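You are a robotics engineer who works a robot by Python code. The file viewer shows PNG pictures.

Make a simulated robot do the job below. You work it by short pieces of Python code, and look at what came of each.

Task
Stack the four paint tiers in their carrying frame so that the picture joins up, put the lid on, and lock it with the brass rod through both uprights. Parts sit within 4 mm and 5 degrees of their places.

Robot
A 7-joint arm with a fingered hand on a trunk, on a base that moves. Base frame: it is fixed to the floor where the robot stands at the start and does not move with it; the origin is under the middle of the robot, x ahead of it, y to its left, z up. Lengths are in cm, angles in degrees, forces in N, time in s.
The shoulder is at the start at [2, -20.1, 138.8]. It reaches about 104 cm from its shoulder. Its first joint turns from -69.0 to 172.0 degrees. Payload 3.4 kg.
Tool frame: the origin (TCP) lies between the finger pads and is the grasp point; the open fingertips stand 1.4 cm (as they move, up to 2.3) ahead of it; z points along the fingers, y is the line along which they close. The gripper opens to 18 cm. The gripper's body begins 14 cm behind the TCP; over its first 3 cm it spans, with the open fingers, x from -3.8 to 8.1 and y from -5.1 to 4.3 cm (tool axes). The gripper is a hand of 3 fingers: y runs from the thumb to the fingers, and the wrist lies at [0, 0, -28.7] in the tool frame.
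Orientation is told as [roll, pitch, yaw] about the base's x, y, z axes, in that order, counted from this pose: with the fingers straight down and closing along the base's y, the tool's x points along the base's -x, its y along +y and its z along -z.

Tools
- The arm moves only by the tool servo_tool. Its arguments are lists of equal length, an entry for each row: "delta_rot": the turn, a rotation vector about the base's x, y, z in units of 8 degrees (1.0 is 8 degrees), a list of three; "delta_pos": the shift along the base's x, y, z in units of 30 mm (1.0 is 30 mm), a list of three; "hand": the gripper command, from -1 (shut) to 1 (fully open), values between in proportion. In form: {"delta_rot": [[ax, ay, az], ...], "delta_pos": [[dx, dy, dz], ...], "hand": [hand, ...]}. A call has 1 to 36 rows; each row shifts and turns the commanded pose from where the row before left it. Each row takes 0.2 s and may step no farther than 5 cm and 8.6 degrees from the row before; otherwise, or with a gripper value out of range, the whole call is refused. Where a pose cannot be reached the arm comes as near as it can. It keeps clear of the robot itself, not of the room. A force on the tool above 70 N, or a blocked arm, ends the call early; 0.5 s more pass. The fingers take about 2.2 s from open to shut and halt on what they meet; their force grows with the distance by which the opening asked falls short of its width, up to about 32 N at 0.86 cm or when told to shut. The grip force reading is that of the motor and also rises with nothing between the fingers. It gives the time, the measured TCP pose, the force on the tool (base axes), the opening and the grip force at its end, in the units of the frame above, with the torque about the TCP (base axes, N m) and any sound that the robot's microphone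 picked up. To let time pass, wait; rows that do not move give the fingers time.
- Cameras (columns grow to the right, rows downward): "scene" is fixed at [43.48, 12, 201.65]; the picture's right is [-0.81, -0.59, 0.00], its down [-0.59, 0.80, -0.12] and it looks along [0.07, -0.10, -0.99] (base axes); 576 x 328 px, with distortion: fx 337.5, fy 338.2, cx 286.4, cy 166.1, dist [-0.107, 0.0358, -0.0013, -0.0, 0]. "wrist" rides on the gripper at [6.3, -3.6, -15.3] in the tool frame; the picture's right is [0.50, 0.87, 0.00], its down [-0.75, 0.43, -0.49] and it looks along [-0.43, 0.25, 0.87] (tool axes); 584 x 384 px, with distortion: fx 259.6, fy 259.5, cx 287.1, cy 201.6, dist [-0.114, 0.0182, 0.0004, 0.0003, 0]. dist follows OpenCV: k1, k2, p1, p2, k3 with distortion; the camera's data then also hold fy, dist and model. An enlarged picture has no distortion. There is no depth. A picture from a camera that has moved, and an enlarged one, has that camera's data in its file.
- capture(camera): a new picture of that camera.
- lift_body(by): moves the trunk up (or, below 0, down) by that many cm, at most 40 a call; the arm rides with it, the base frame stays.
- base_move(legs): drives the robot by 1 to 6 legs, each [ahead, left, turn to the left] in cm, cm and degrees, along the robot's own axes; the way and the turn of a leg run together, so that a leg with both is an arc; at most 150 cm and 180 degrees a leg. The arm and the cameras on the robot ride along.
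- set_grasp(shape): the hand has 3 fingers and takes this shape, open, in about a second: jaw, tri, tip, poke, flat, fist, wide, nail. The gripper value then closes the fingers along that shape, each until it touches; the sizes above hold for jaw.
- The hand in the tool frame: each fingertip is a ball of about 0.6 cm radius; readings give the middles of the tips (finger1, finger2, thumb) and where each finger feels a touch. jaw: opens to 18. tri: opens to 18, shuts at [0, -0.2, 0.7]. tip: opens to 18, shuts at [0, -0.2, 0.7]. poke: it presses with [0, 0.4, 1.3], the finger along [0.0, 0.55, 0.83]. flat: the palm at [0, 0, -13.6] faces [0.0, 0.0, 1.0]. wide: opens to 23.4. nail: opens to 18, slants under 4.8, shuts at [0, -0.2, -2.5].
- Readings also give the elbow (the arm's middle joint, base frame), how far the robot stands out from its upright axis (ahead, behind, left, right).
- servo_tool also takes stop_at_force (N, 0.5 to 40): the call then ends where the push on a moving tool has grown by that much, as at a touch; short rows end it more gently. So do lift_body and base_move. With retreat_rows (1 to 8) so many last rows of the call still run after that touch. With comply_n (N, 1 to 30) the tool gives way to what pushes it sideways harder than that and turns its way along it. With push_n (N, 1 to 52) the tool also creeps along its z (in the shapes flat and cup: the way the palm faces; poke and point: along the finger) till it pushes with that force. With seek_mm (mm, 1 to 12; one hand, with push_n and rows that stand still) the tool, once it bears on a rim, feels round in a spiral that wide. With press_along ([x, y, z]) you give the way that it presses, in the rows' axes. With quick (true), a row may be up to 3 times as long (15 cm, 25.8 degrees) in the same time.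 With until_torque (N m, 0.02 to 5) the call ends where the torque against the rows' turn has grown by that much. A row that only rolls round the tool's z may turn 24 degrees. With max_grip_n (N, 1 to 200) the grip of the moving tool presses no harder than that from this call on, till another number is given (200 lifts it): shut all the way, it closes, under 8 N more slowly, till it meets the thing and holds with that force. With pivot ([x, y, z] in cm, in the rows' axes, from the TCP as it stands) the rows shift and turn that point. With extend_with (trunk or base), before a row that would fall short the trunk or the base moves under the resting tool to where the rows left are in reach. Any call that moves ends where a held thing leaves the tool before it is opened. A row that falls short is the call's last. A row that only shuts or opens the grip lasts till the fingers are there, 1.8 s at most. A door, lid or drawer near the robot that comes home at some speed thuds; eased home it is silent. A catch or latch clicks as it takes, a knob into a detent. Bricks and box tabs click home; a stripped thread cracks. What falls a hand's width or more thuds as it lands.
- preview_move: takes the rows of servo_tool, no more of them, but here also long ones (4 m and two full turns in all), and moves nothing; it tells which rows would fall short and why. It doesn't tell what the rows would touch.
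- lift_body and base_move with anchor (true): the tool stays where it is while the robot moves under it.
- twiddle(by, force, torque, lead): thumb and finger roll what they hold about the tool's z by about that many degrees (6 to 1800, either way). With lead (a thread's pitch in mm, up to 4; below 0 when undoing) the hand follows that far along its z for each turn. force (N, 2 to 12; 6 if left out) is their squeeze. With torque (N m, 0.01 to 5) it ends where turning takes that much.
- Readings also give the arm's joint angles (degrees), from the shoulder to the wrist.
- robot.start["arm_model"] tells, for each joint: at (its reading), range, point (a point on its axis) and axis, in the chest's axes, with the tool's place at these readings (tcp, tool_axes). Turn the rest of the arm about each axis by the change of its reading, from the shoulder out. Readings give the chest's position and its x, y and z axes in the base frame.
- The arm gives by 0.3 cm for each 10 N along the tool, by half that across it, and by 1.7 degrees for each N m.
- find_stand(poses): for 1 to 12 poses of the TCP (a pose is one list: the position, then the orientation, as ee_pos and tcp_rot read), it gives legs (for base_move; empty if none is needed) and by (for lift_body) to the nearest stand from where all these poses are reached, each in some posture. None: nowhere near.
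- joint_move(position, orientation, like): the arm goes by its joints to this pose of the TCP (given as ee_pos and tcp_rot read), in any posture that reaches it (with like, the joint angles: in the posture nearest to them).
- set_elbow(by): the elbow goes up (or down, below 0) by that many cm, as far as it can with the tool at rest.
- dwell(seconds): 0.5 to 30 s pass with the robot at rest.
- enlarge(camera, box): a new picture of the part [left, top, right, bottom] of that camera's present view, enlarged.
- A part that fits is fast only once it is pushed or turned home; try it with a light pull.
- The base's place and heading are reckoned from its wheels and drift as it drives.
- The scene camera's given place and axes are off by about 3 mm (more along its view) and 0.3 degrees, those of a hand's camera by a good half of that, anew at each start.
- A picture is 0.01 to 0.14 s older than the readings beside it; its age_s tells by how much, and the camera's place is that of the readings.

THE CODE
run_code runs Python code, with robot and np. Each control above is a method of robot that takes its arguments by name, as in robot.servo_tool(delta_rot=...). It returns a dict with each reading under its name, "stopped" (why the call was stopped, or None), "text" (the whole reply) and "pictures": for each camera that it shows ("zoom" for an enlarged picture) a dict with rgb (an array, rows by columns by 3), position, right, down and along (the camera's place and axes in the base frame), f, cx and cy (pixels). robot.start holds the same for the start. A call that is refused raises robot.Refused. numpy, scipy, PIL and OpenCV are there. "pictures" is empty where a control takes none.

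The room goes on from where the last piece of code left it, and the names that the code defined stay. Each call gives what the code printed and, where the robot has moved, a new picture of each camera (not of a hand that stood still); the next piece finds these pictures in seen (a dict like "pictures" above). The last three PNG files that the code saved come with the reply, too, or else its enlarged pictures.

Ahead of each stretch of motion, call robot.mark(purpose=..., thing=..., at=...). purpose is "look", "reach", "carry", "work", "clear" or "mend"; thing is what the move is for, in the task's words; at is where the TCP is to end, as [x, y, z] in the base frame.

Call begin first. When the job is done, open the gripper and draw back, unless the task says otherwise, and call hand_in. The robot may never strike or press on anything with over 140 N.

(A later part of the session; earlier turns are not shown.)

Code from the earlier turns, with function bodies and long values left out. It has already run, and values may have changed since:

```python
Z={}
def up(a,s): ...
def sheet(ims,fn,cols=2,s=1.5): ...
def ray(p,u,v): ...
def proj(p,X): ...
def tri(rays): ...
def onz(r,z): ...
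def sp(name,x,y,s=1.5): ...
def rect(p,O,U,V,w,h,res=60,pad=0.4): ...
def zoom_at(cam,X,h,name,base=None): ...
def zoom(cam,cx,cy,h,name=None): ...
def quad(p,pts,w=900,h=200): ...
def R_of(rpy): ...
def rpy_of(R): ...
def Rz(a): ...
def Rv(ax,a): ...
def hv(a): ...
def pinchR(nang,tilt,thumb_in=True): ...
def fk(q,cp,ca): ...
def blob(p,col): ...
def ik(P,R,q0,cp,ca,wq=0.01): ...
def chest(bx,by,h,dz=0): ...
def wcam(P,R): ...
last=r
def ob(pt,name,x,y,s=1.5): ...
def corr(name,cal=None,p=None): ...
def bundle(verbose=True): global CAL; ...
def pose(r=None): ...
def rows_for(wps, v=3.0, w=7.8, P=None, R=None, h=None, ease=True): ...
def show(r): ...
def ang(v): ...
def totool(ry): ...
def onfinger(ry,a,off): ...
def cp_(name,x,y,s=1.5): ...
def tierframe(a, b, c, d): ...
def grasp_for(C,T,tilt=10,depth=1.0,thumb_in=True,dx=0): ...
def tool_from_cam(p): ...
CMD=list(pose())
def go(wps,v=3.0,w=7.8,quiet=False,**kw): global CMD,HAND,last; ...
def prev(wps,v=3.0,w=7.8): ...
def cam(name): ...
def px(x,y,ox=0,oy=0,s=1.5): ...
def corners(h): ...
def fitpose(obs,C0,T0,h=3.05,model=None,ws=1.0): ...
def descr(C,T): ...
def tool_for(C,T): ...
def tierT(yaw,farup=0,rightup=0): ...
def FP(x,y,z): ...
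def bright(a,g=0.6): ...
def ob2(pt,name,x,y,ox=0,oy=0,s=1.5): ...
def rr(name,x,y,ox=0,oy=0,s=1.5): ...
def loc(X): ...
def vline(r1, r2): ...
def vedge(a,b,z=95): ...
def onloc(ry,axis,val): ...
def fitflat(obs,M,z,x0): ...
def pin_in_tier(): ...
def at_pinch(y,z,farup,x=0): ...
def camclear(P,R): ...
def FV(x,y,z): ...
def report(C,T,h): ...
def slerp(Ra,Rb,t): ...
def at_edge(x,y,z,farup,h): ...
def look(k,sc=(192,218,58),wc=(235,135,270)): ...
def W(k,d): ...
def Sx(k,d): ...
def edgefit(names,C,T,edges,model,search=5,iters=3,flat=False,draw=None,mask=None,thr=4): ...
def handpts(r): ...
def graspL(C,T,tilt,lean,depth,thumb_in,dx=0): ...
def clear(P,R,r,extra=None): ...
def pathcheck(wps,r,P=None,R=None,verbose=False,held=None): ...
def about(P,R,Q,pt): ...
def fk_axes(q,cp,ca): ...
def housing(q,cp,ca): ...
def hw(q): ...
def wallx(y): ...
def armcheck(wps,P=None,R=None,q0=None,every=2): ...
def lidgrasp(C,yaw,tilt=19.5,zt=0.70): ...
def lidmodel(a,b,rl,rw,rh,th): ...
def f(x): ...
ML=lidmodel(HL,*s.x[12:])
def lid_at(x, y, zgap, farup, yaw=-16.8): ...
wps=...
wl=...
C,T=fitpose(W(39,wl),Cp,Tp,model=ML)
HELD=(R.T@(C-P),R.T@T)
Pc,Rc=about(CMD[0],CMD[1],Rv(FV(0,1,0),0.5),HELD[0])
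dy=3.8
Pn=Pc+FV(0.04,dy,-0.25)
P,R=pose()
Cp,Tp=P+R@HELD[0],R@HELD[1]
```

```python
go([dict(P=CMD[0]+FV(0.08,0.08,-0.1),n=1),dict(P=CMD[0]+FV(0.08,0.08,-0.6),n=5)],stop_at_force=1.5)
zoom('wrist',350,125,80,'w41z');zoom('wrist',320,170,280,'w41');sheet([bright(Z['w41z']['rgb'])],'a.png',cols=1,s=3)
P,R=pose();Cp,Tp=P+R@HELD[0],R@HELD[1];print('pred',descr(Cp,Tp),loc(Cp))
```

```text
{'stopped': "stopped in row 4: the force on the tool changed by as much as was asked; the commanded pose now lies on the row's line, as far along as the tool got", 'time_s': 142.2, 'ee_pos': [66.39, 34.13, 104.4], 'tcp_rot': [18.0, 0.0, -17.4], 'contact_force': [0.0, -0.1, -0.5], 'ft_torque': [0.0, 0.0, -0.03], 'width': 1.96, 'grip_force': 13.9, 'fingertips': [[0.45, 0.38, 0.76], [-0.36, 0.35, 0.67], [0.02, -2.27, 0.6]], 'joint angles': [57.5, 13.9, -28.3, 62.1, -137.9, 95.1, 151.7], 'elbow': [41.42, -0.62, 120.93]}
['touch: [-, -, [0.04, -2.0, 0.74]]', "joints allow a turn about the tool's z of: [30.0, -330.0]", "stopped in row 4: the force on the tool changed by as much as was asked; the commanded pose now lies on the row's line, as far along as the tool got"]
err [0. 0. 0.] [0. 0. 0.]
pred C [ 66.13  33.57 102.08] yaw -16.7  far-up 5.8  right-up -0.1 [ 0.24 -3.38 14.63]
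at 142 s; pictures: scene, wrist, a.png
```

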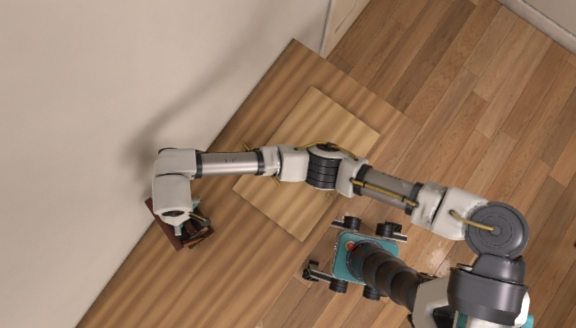

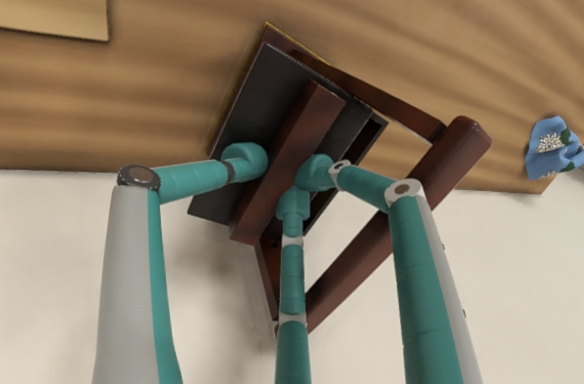

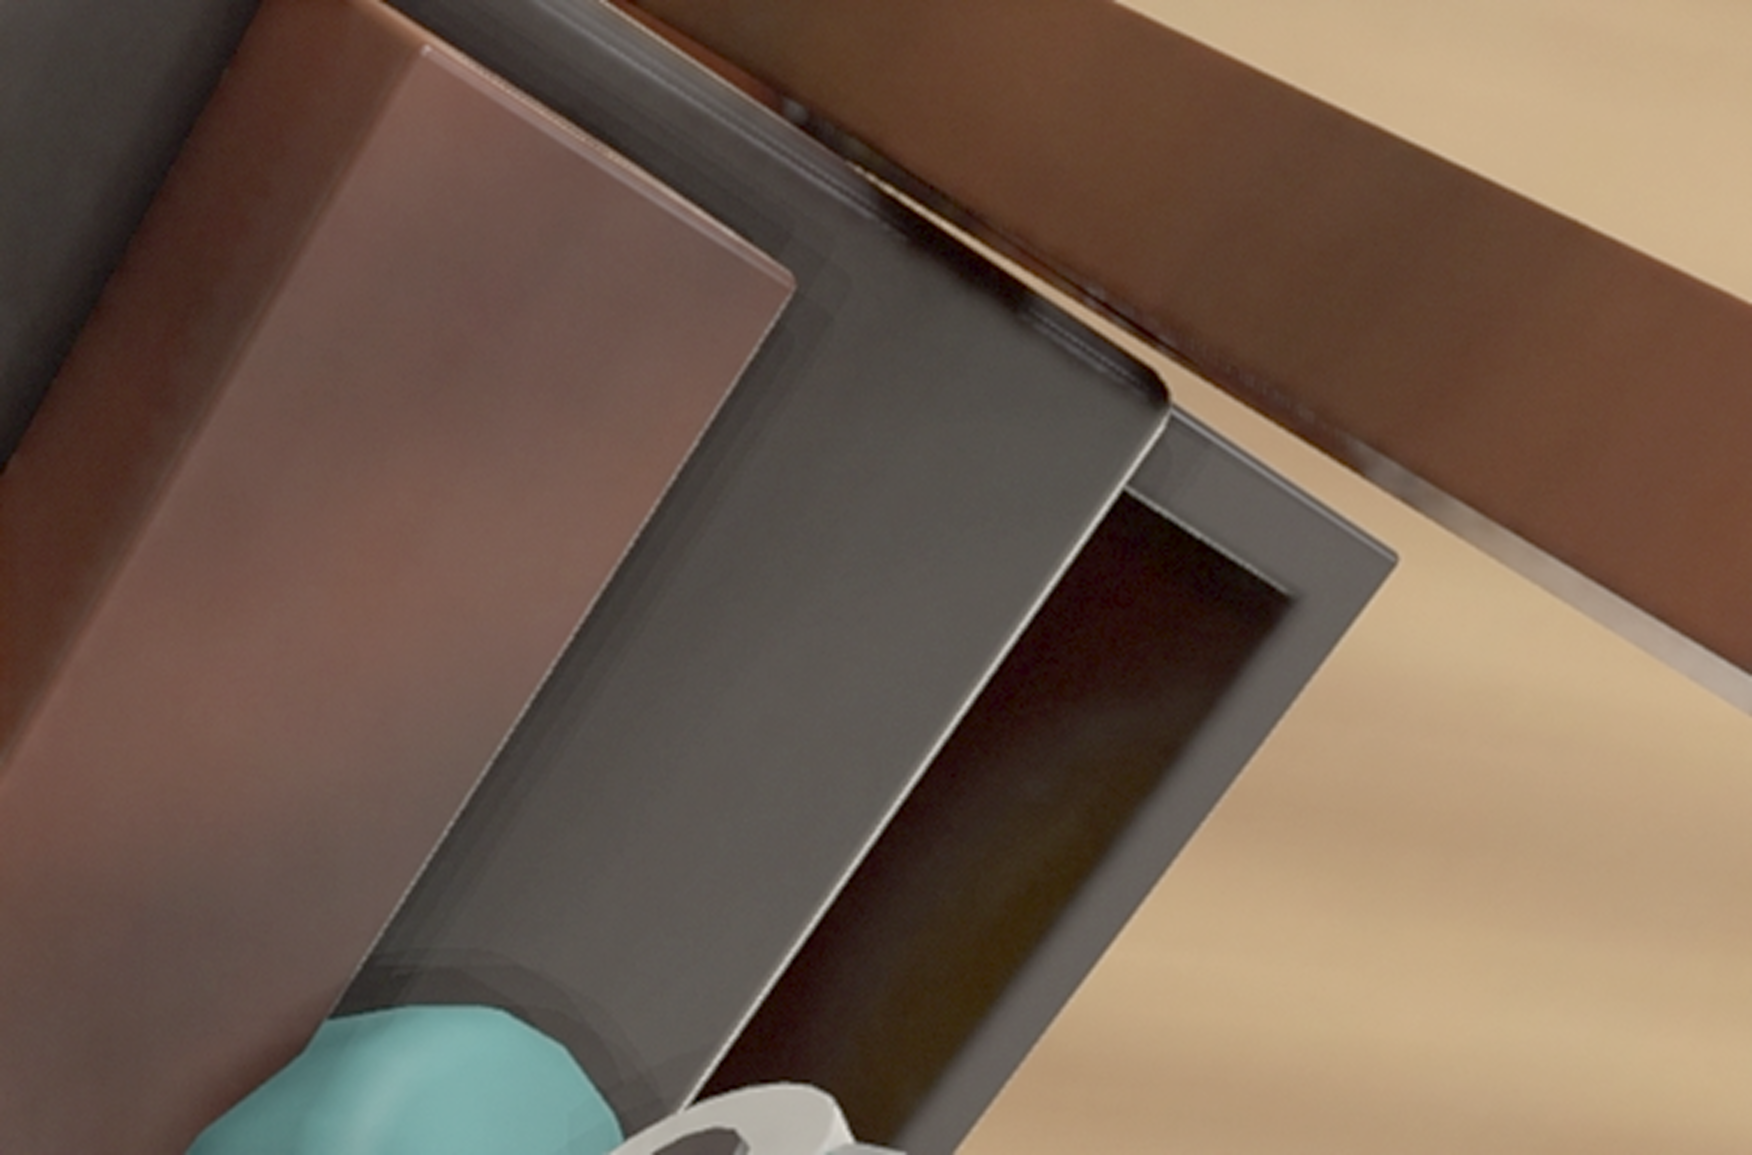

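```python
print('lid edge',onloc(rr('w41z',1140,362,s=3),2,15.0),'yellow edge',onloc(rr('w41z',1180,408,s=3),2,13.48),onloc(rr('w41z',1400,557,s=3),2,13.48))
P0,R0c=CMD
th=np.array([0,-2.4,0.65])
P1,R1=about(P0+FV(0,-0.15,0.05),R0c,Rv(FV(1,0,0),2.0),th)
P2,R2=about(P0+FV(0,-0.2,1.2),R0c,Rv(FV(1,0,0),7.0),th)
wps=[dict(P=P1,R=R1,h=-0.6,n=1),dict(n=2),dict(P=P2,R=R2,n=4)]
pathcheck(wps,2.45,verbose=True)
go([dict(n=2)],max_grip_n=4)
robot.mark(purpose='clear',thing='lid',at=[float(x) for x in P2])
go(wps,max_grip_n=200)
look(42,sc=(190,220,56),wc=(320,170,280))
```

```text
lid edge [-6.39  0.66 15.  ] yellow edge [-6.35  2.23 13.48] [-6.35  4.19 13.48]
0 [ 0.32 -2.97 17.07] {'bar': 0.18, 'upN': 1.47, 'upF': 1.12, 'wall': 5.37}
1 [ 0.32 -2.97 17.07] {'bar': 0.18, 'upN': 1.47, 'upF': 1.12, 'wall': 5.37}
2 [ 0.32 -2.97 17.07] {'bar': 0.18, 'upN': 1.47, 'upF': 1.12, 'wall': 5.37}
3 [ 0.32 -3.02 17.4 ] {'bar': 0.23, 'upN': 1.58, 'upF': 1.22, 'wall': 5.43}
4 [ 0.32 -3.07 17.73] {'bar': 0.31, 'upN': 1.7, 'upF': 1.35, 'wall': 5.5}
5 [ 0.32 -3.11 18.06] {'bar': 0.35, 'upN': 1.79, 'upF': 1.44, 'wall': 5.57}
6 [ 0.32 -3.16 18.39] {'bar': 0.36, 'upN': 1.9, 'upF': 1.54, 'wall': 5.64}
{'bar': (0.18, 0), 'upN': (1.47, 0), 'upF': (1.12, 0), 'wall': (5.37, 0)} max step 0.33 2.0 7
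{'stopped': None, 'time_s': 143.2, 'ee_pos': [66.42, 34.13, 104.45], 'tcp_rot': [18.0, -0.1, -17.4], 'contact_force': [0.2, -0.7, -0.3], 'ft_torque': [0.02, -0.01, 0.01], 'width': 1.94, 'grip_force': 4.2, 'fingertips': [[0.47, 0.4, 0.65], [-0.35, 0.4, 0.69], [0.02, -2.5, 0.73]], 'joint angles': [57.5, 13.9, -28.2, 62.2, -137.9, 95.1, 151.7], 'elbow': [41.42, -0.62, 120.93]}
['mean force: [-0.12, 0.15, 0.03]', 'touch: [-, -, [-0.04, -2.1, 0.75]]', "joints allow a turn about the tool's z of: [30.0, -330.0]"]
err [0.03 0.   0.05] [-0.03 -0.1   0.  ]
{'stopped': None, 'time_s': 145.3, 'ee_pos': [66.32, 33.77, 105.88], 'tcp_rot': [25.2, 0.3, -17.4], 'contact_force': [-0.8, -0.1, 0.0], 'ft_torque': [0.0, 0.05, 0.02], 'width': 3.64, 'grip_force': 0.1, 'fingertips': [[2.04, 1.34, 0.69], [-2.15, 1.19, 0.7], [0.0, -2.51, 0.72]], 'joint angles': [53.2, 17.0, -25.0, 69.4, -134.4, 91.9, 151.9], 'elbow': [40.54, -3.1, 119.04]}
["joints allow a turn about the tool's z of: [30.0, -330.0]"]
err [0.04 0.   0.04] [ 0.27  0.18 -0.  ]
at 145 s; pictures: scene, wrist, a.png, b.png
```

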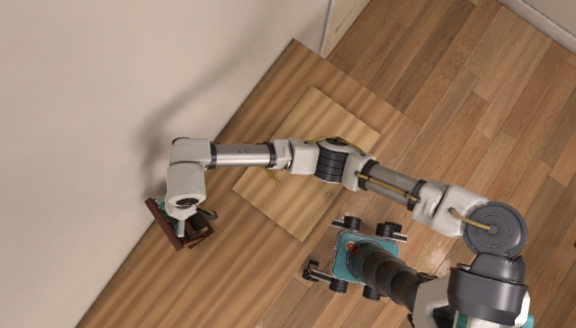

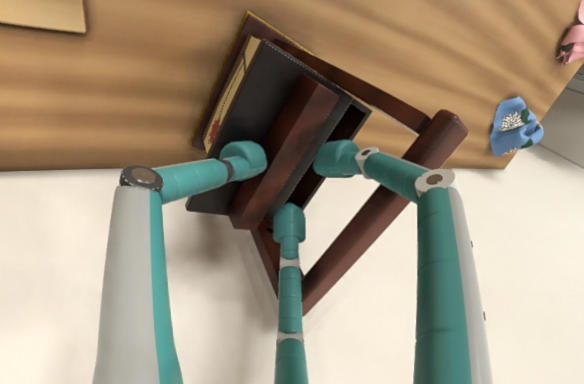

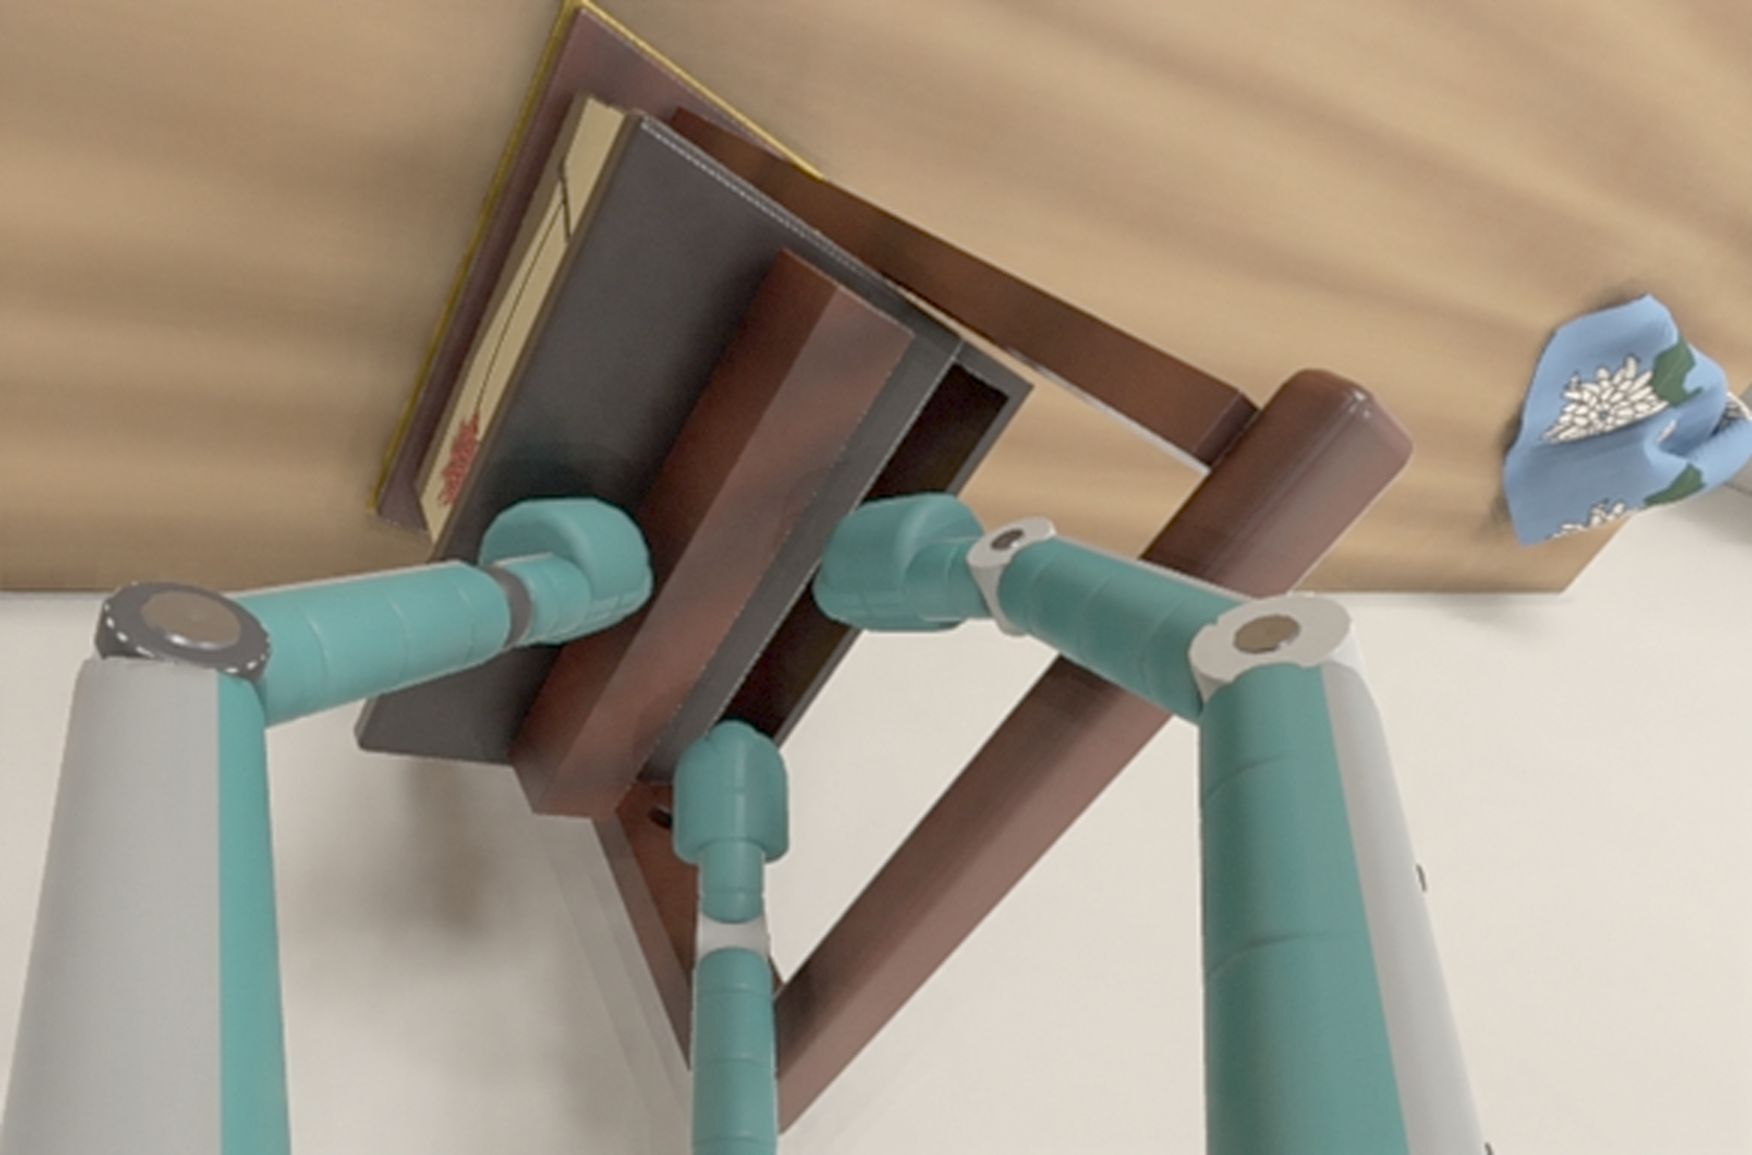

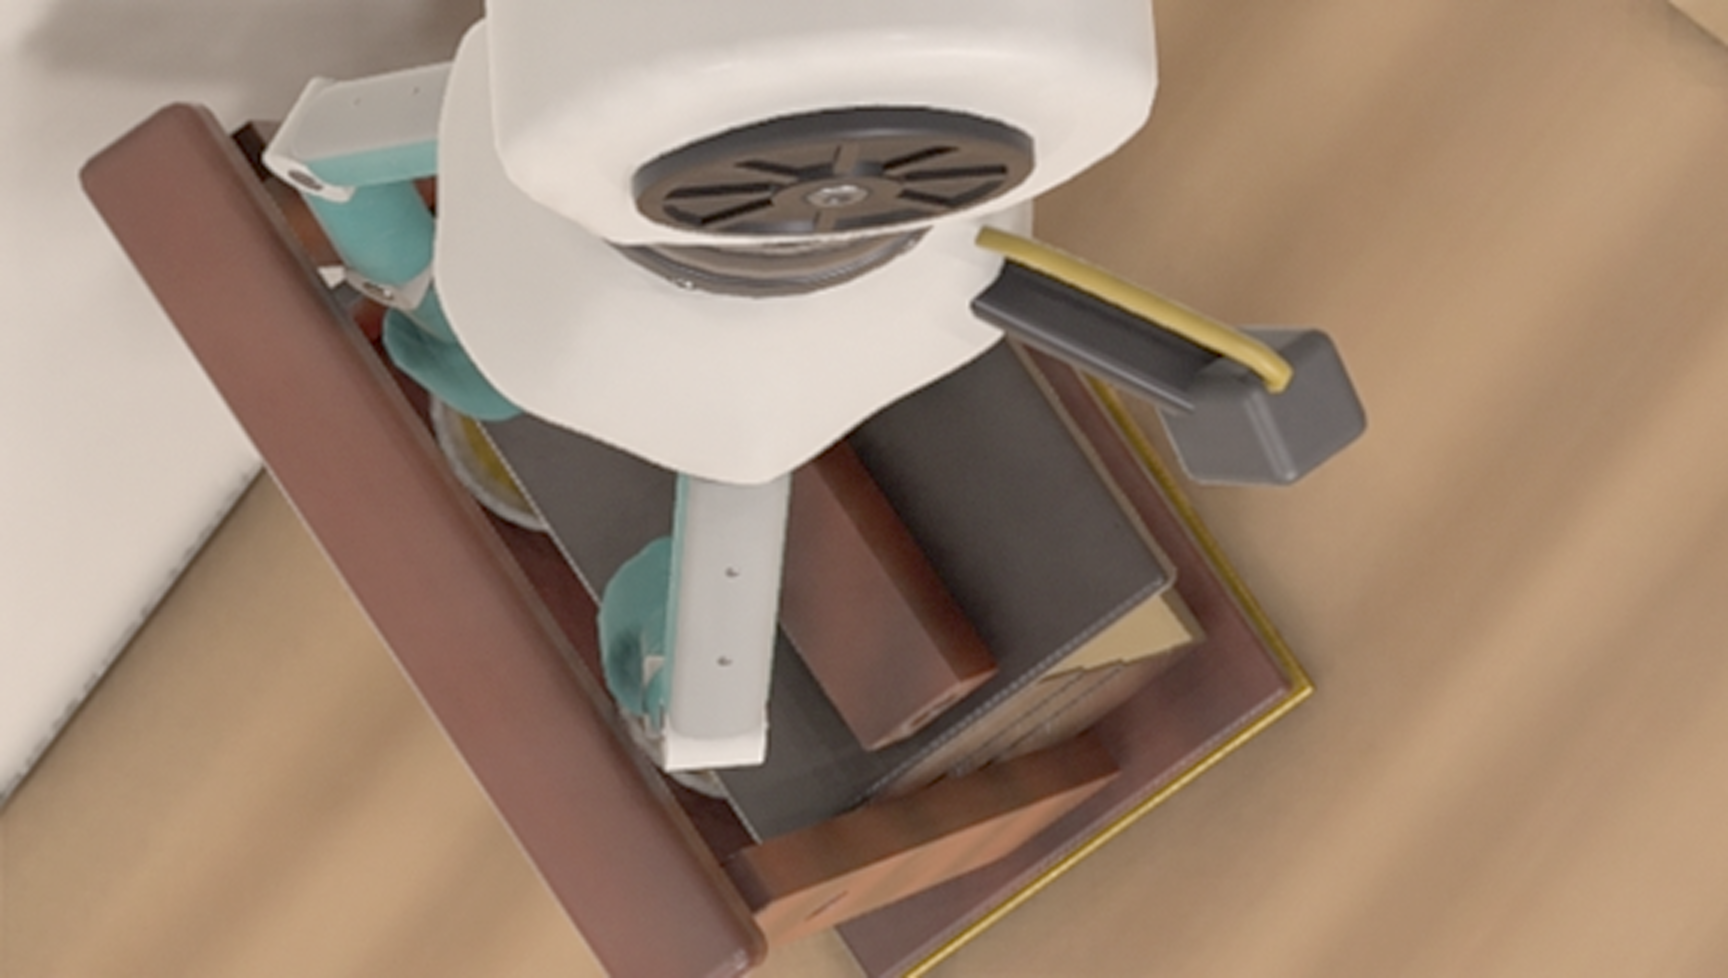

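```python
wl={'l1':(641,111),'l2':(963,342),'l0':(358,749),'k1':(836,285),'k2':(914,333),'k3':(617,817),'k0':(533,813),'kb1':(784,247),'kb0':(511,757)}
C,T=fitpose(W(42,wl),Cp,Tp,model=ML);print(descr(C,T),loc(C))
for k in('l0','l1','l2','l3','k0','k1'): print(k,loc(C+T@ML[k]))
for k,v in {'f-left':(1034,384)}.items(): print('yellow',k,onloc(rr('w42',*v,s=3),2,13.48))
print('scene l1',onloc(rr('s42',1168,578,s=3),2,loc(C+T@ML['l1'])[2]),'k1',onloc(rr('s42',960,684,s=3),2,loc(C+T@ML['k1'])[2]),'k2',onloc(rr('s42',871,750,s=3),2,loc(C+T@ML['k2'])[2]))
P,R=pose();print([loc(P+R@np.array(t)) for t in last['fingertips']])
CL,TL=C,T
```

```text
fit rms 0.076 max 0.171
C [ 66.17  33.74 102.07] yaw -17.3  far-up -3.8  right-up 0.9 [ 0.22 -3.21 14.62]
l0 [ 6.66 -7.41 15.  ]
l1 [-6.26 -7.34 14.79]
l2 [-6.21  0.98 14.24]
l3 [ 6.71  0.91 14.45]
k0 [ 6.18 -4.09 16.75]
k1 [-5.8  -4.02 16.56]
yellow f-left [-6.26  4.14 13.48]
scene l1 [-6.39 -7.65 14.79] k1 [-5.96 -4.21 16.56] k2 [-5.97 -2.35 16.43]
[array([-1.67, -1.62, 18.39]), array([ 2.52, -1.78, 18.29]), array([ 0.34, -5.1 , 16.71])]
at 145 s; pictures: none, as the robot has not moved
```

```python
Rp=Rz(-16.8)@pinchR(-90,25,False)
fg=np.array([0,0.3,0.7])
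def push_at(y,z,x=0.22): return FP(x,y,z)-Rp@fg
print(loc(CMD[0]),loc(push_at(-5.4,18)),clear(push_at(-1.6,15.9),Rp,0.7))
wps=[dict(P=push_at(-5.3,18.0),R=Rp,h=-0.99,n=4),dict(P=push_at(-5.55,17.2),n=2),dict(P=push_at(-5.3,16.3),n=2)]
pathcheck(wps,1.5)
robot.mark(purpose='work',thing='lid',at=[float(x) for x in push_at(-1.7,15.9)])
go(wps+[dict(P=push_at(-2.6,15.97),n=9)],stop_at_force=3)
look(43,sc=(190,220,56),wc=(320,170,280))
P,R=pose();print([loc(P+R@np.array(t)) for t in last['fingertips']])
```

```text
[ 0.32 -3.16 18.39] [ 0.22 -5.97 18.51] {'bar': 0.57, 'upN': 2.13, 'upF': 1.94, 'wall': 6.34}
{'bar': (1.38, 0), 'upN': (2.83, 0), 'upF': (2.57, 0), 'wall': (6.36, 0)} max step 0.68 0.15 8
{'stopped': None, 'time_s': 149.4, 'ee_pos': [66.15, 33.69, 103.97], 'tcp_rot': [25.1, 0.2, -17.0], 'contact_force': [-0.2, -0.7, -0.1], 'ft_torque': [0.03, -0.01, -0.01], 'width': 0.0, 'grip_force': 32.0, 'fingertips': [[0.28, 0.49, 0.85], [-0.41, 0.4, 0.75], [0.03, 0.0, 0.4]], 'joint angles': [51.9, 17.1, -25.6, 68.6, -134.3, 90.0, 150.8], 'elbow': [40.32, -3.36, 118.18]}
["joints allow a turn about the tool's z of: [40.0, -330.0]"]
err [-0.03 -0.09  0.04] [ 0.15  0.16 -0.2 ]
[array([-0.06, -2.46, 15.96]), array([ 0.63, -2.59, 16.01]), array([ 0.19, -3.1 , 16.16])]
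at 149 s; pictures: scene, wrist, a.png, b.png
```

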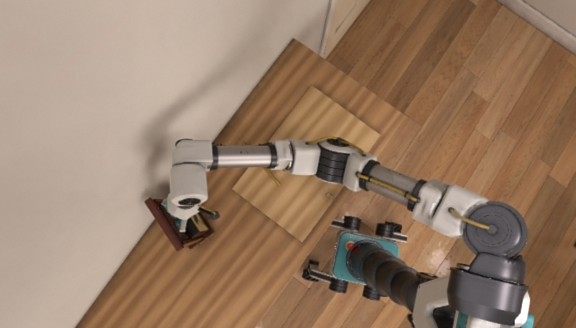

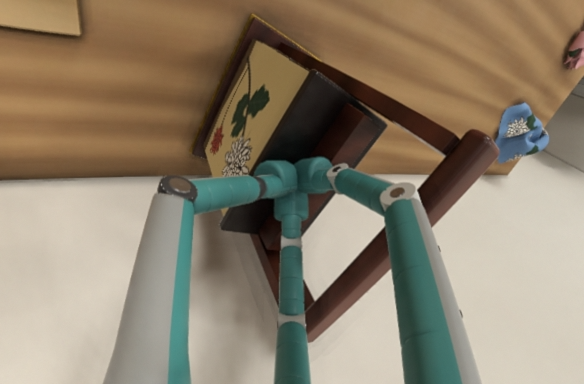

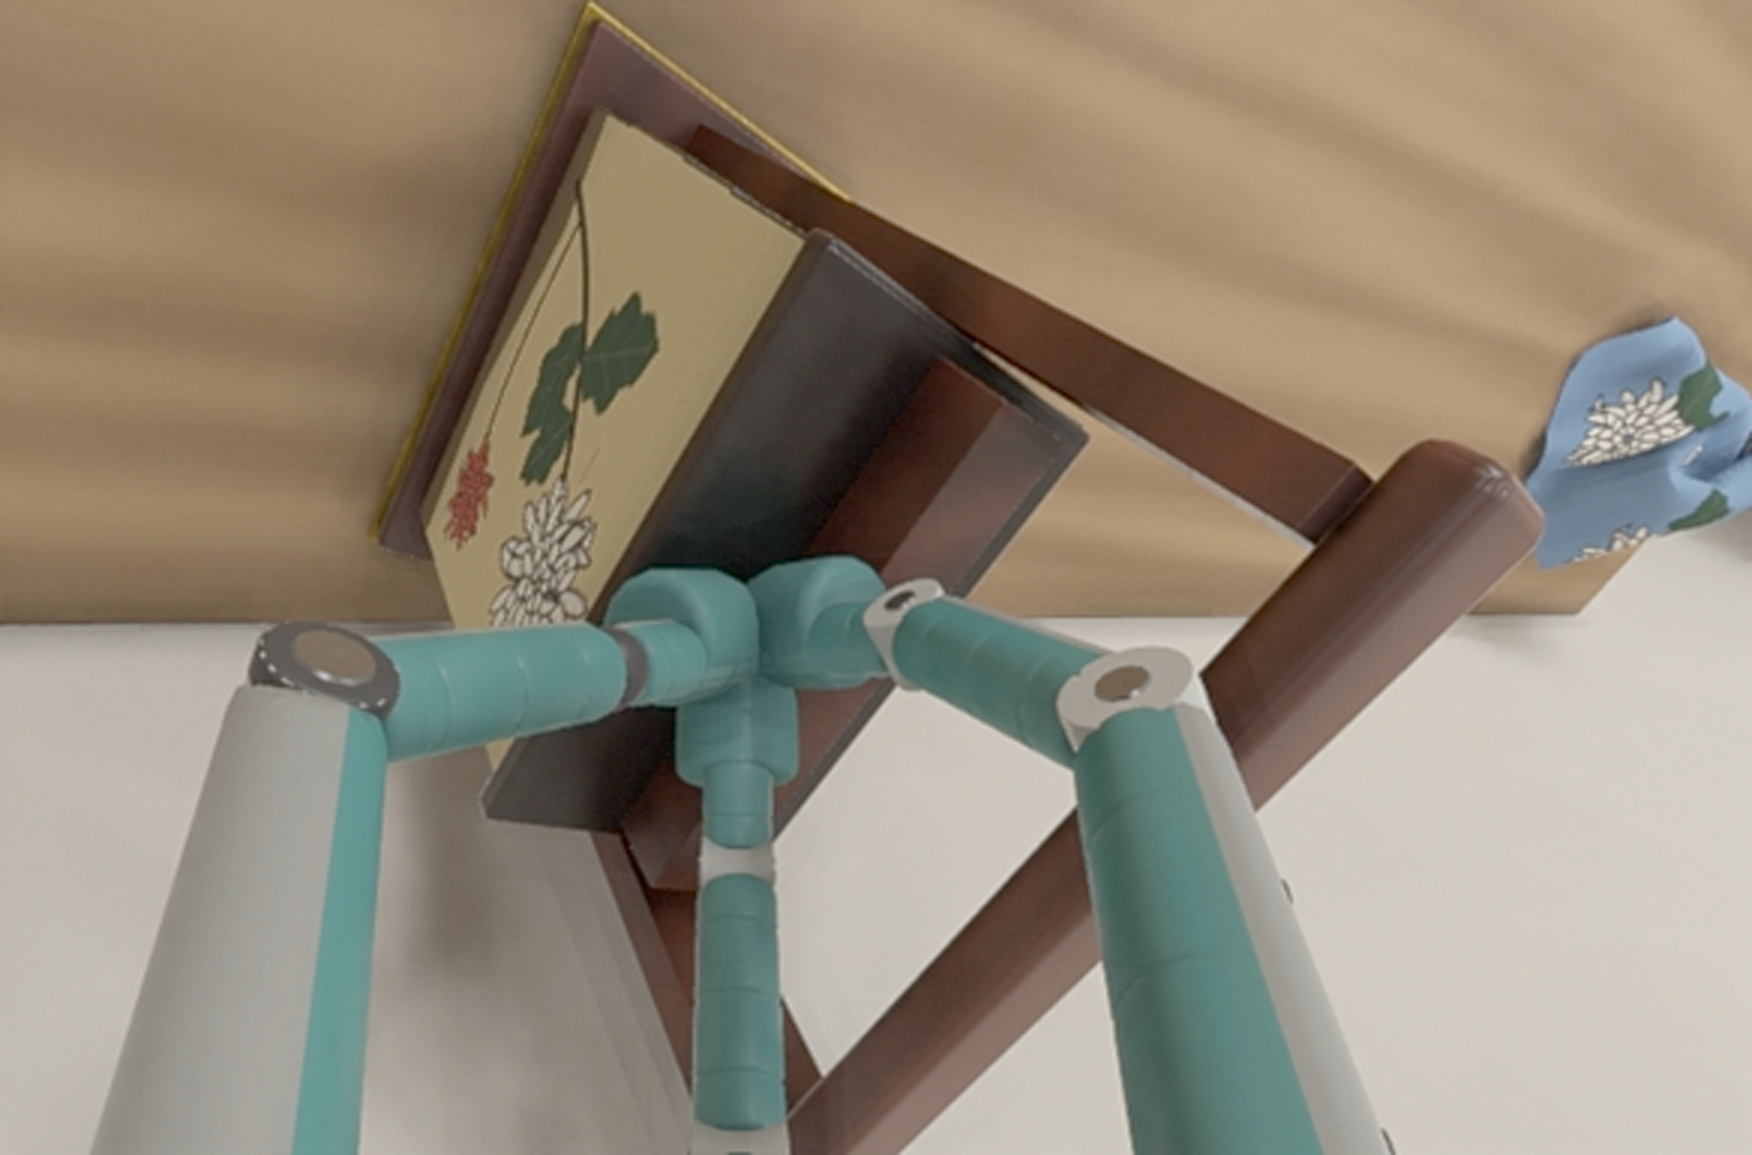

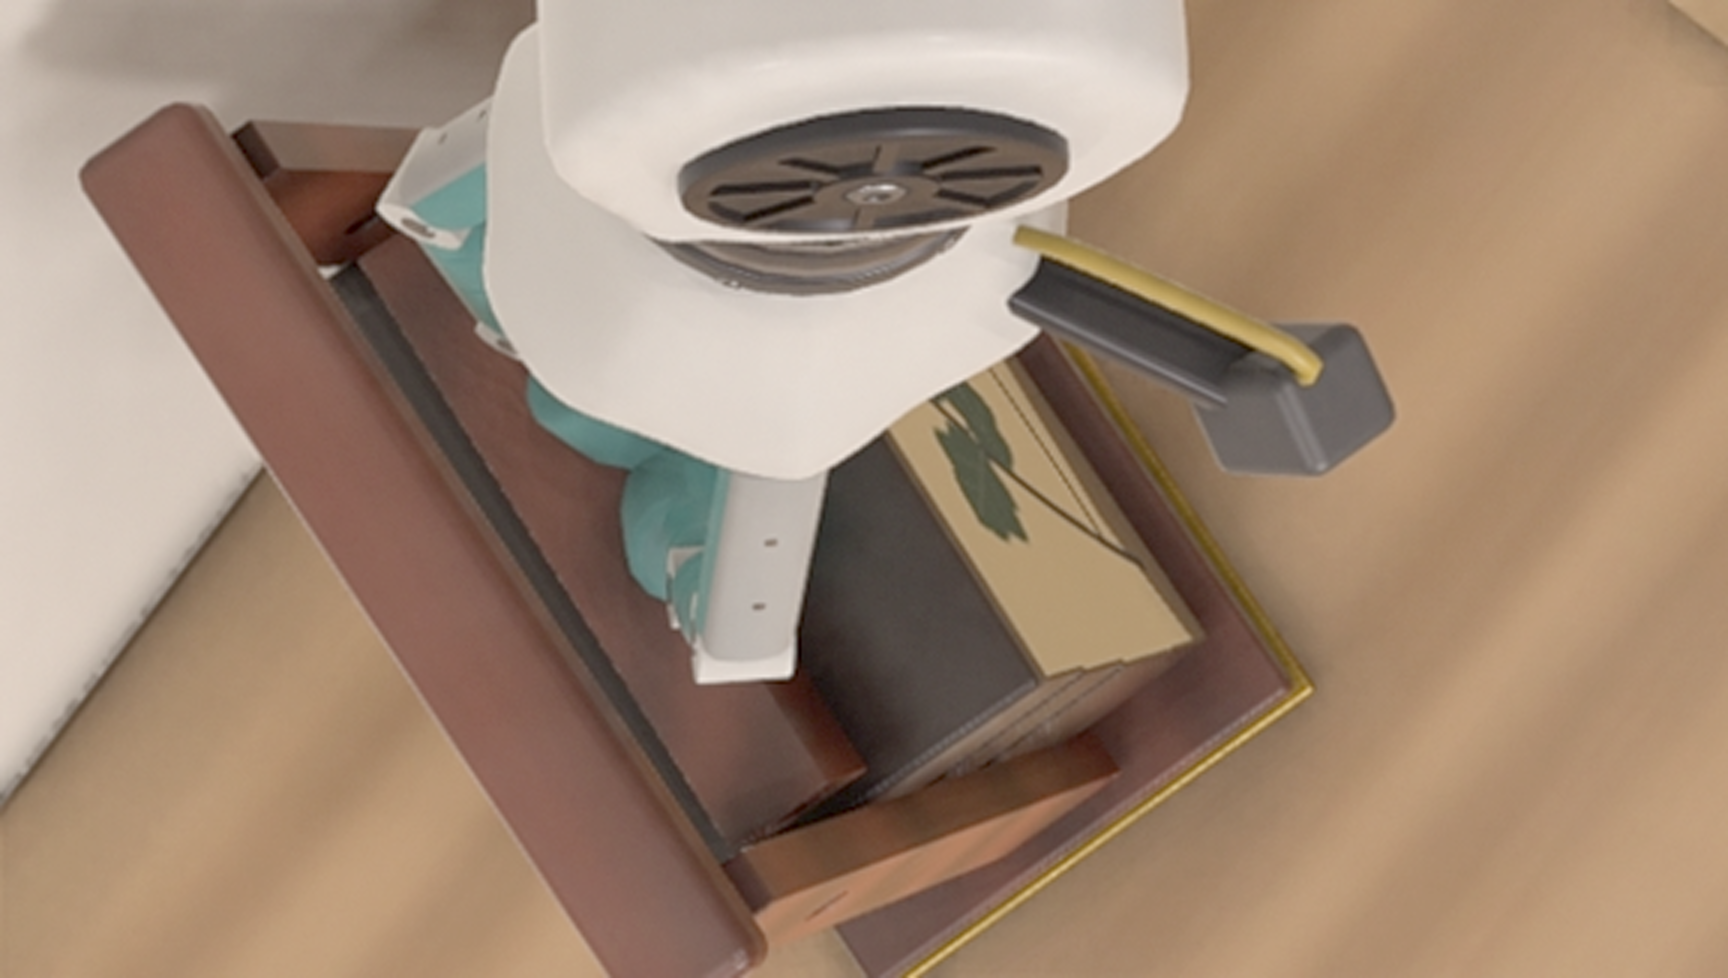

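```python
wl={'l1':(828,233),'l2':(1089,435),'l0':(487,820),'k1':(1009,400),'k2':(1059,437),'k0':(648,888),'kb1':(939,354),'kb0':(620,830),'lb0':(478,800),'lb1':(810,229)}
C,T=fitpose(W(43,wl),CL+FV(0,2.6,0),TL,model=ML);print(descr(C,T),loc(C))
for k in('l0','l1','l2','l3','k0','k1'): print(k,loc(C+T@ML[k]))
print('scene l1',onloc(rr('s43',1036,678,s=3),2,loc(C+T@ML['l1'])[2]),'k1',onloc(rr('s43',826,787,s=3),2,loc(C+T@ML['k1'])[2]))
zoom('wrist',318,85,64,'w43z');zoom('scene',196,231,55,'s43z');sheet([bright(Z['w43z']['rgb'])],'a.png',cols=1,s=3)
```

```text
fit rms 0.066 max 0.133
C [ 66.89  36.31 102.  ] yaw -18.7  far-up -2.9  right-up 0.8 [ 0.17 -0.55 14.55]
l0 [ 6.5  -4.9  14.85]
l1 [-6.42 -4.52 14.67]
l2 [-6.16  3.81 14.24]
l3 [ 6.75  3.42 14.43]
k0 [ 6.1  -1.6  16.66]
k1 [-5.87 -1.24 16.49]
scene l1 [-6.45 -4.83 14.67] k1 [-6.04 -1.41 16.49]
at 149 s; pictures: a.png
```

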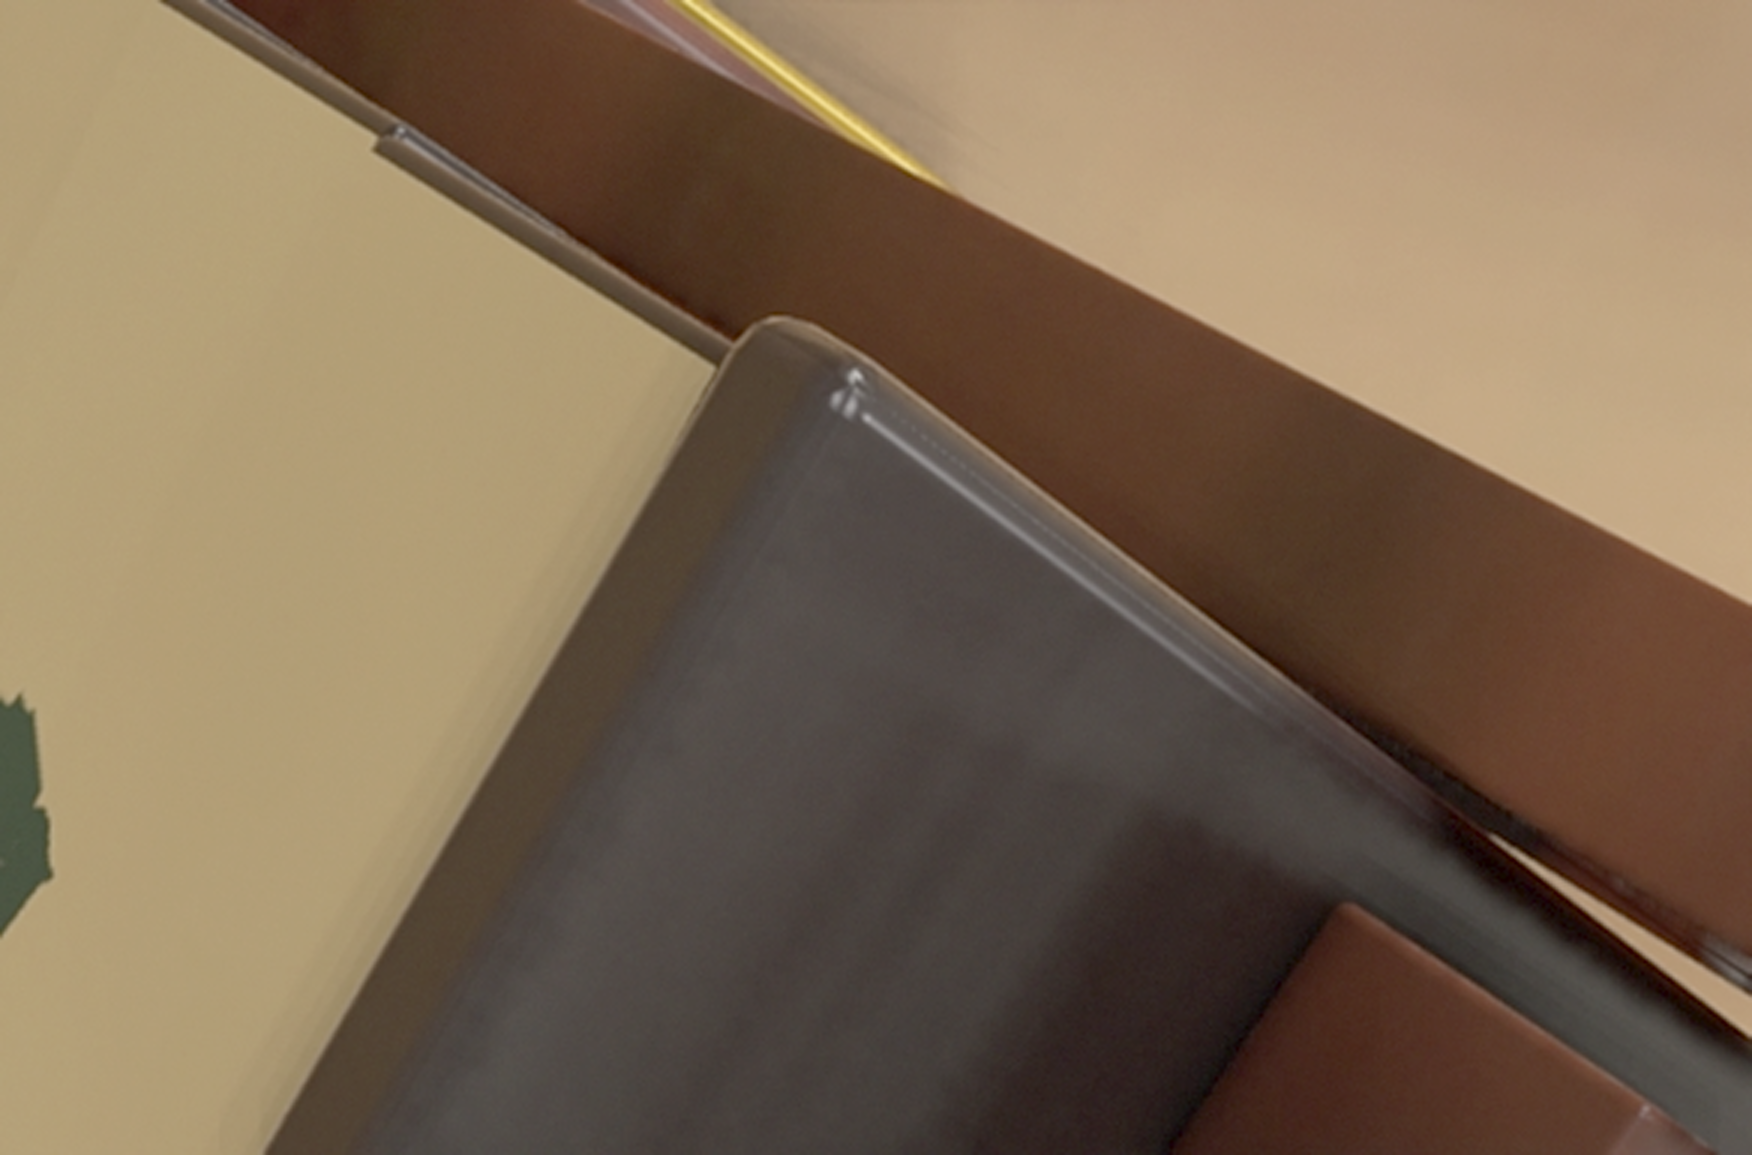

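```python
go([dict(P=CMD[0]+FV(0.3,0.47,-0.08),n=4)],stop_at_force=2.5)
look(44,sc=(190,220,56),wc=(320,170,280))
zoom('wrist',318,85,64,'w44z');sheet([bright(Z['w44z']['rgb'])],'c.png',cols=1,s=3)
```

```text
{'stopped': None, 'time_s': 150.7, 'ee_pos': [66.65, 34.13, 103.79], 'tcp_rot': [25.1, 0.2, -17.0], 'contact_force': [-0.6, -0.5, 0.1], 'ft_torque': [-0.02, 0.01, 0.0], 'width': 0.0, 'grip_force': 31.5, 'fingertips': [[0.28, 0.49, 0.85], [-0.41, 0.4, 0.75], [0.03, 0.0, 0.4]], 'joint angles': [52.6, 16.5, -25.7, 66.9, -134.5, 89.4, 150.2], 'elbow': [40.29, -3.17, 118.39]}
["joints allow a turn about the tool's z of: [40.0, -330.0]"]
err [ 0.05 -0.02 -0.06] [ 0.15  0.16 -0.2 ]
at 151 s; pictures: scene, wrist, a.png, b.png, c.png
```

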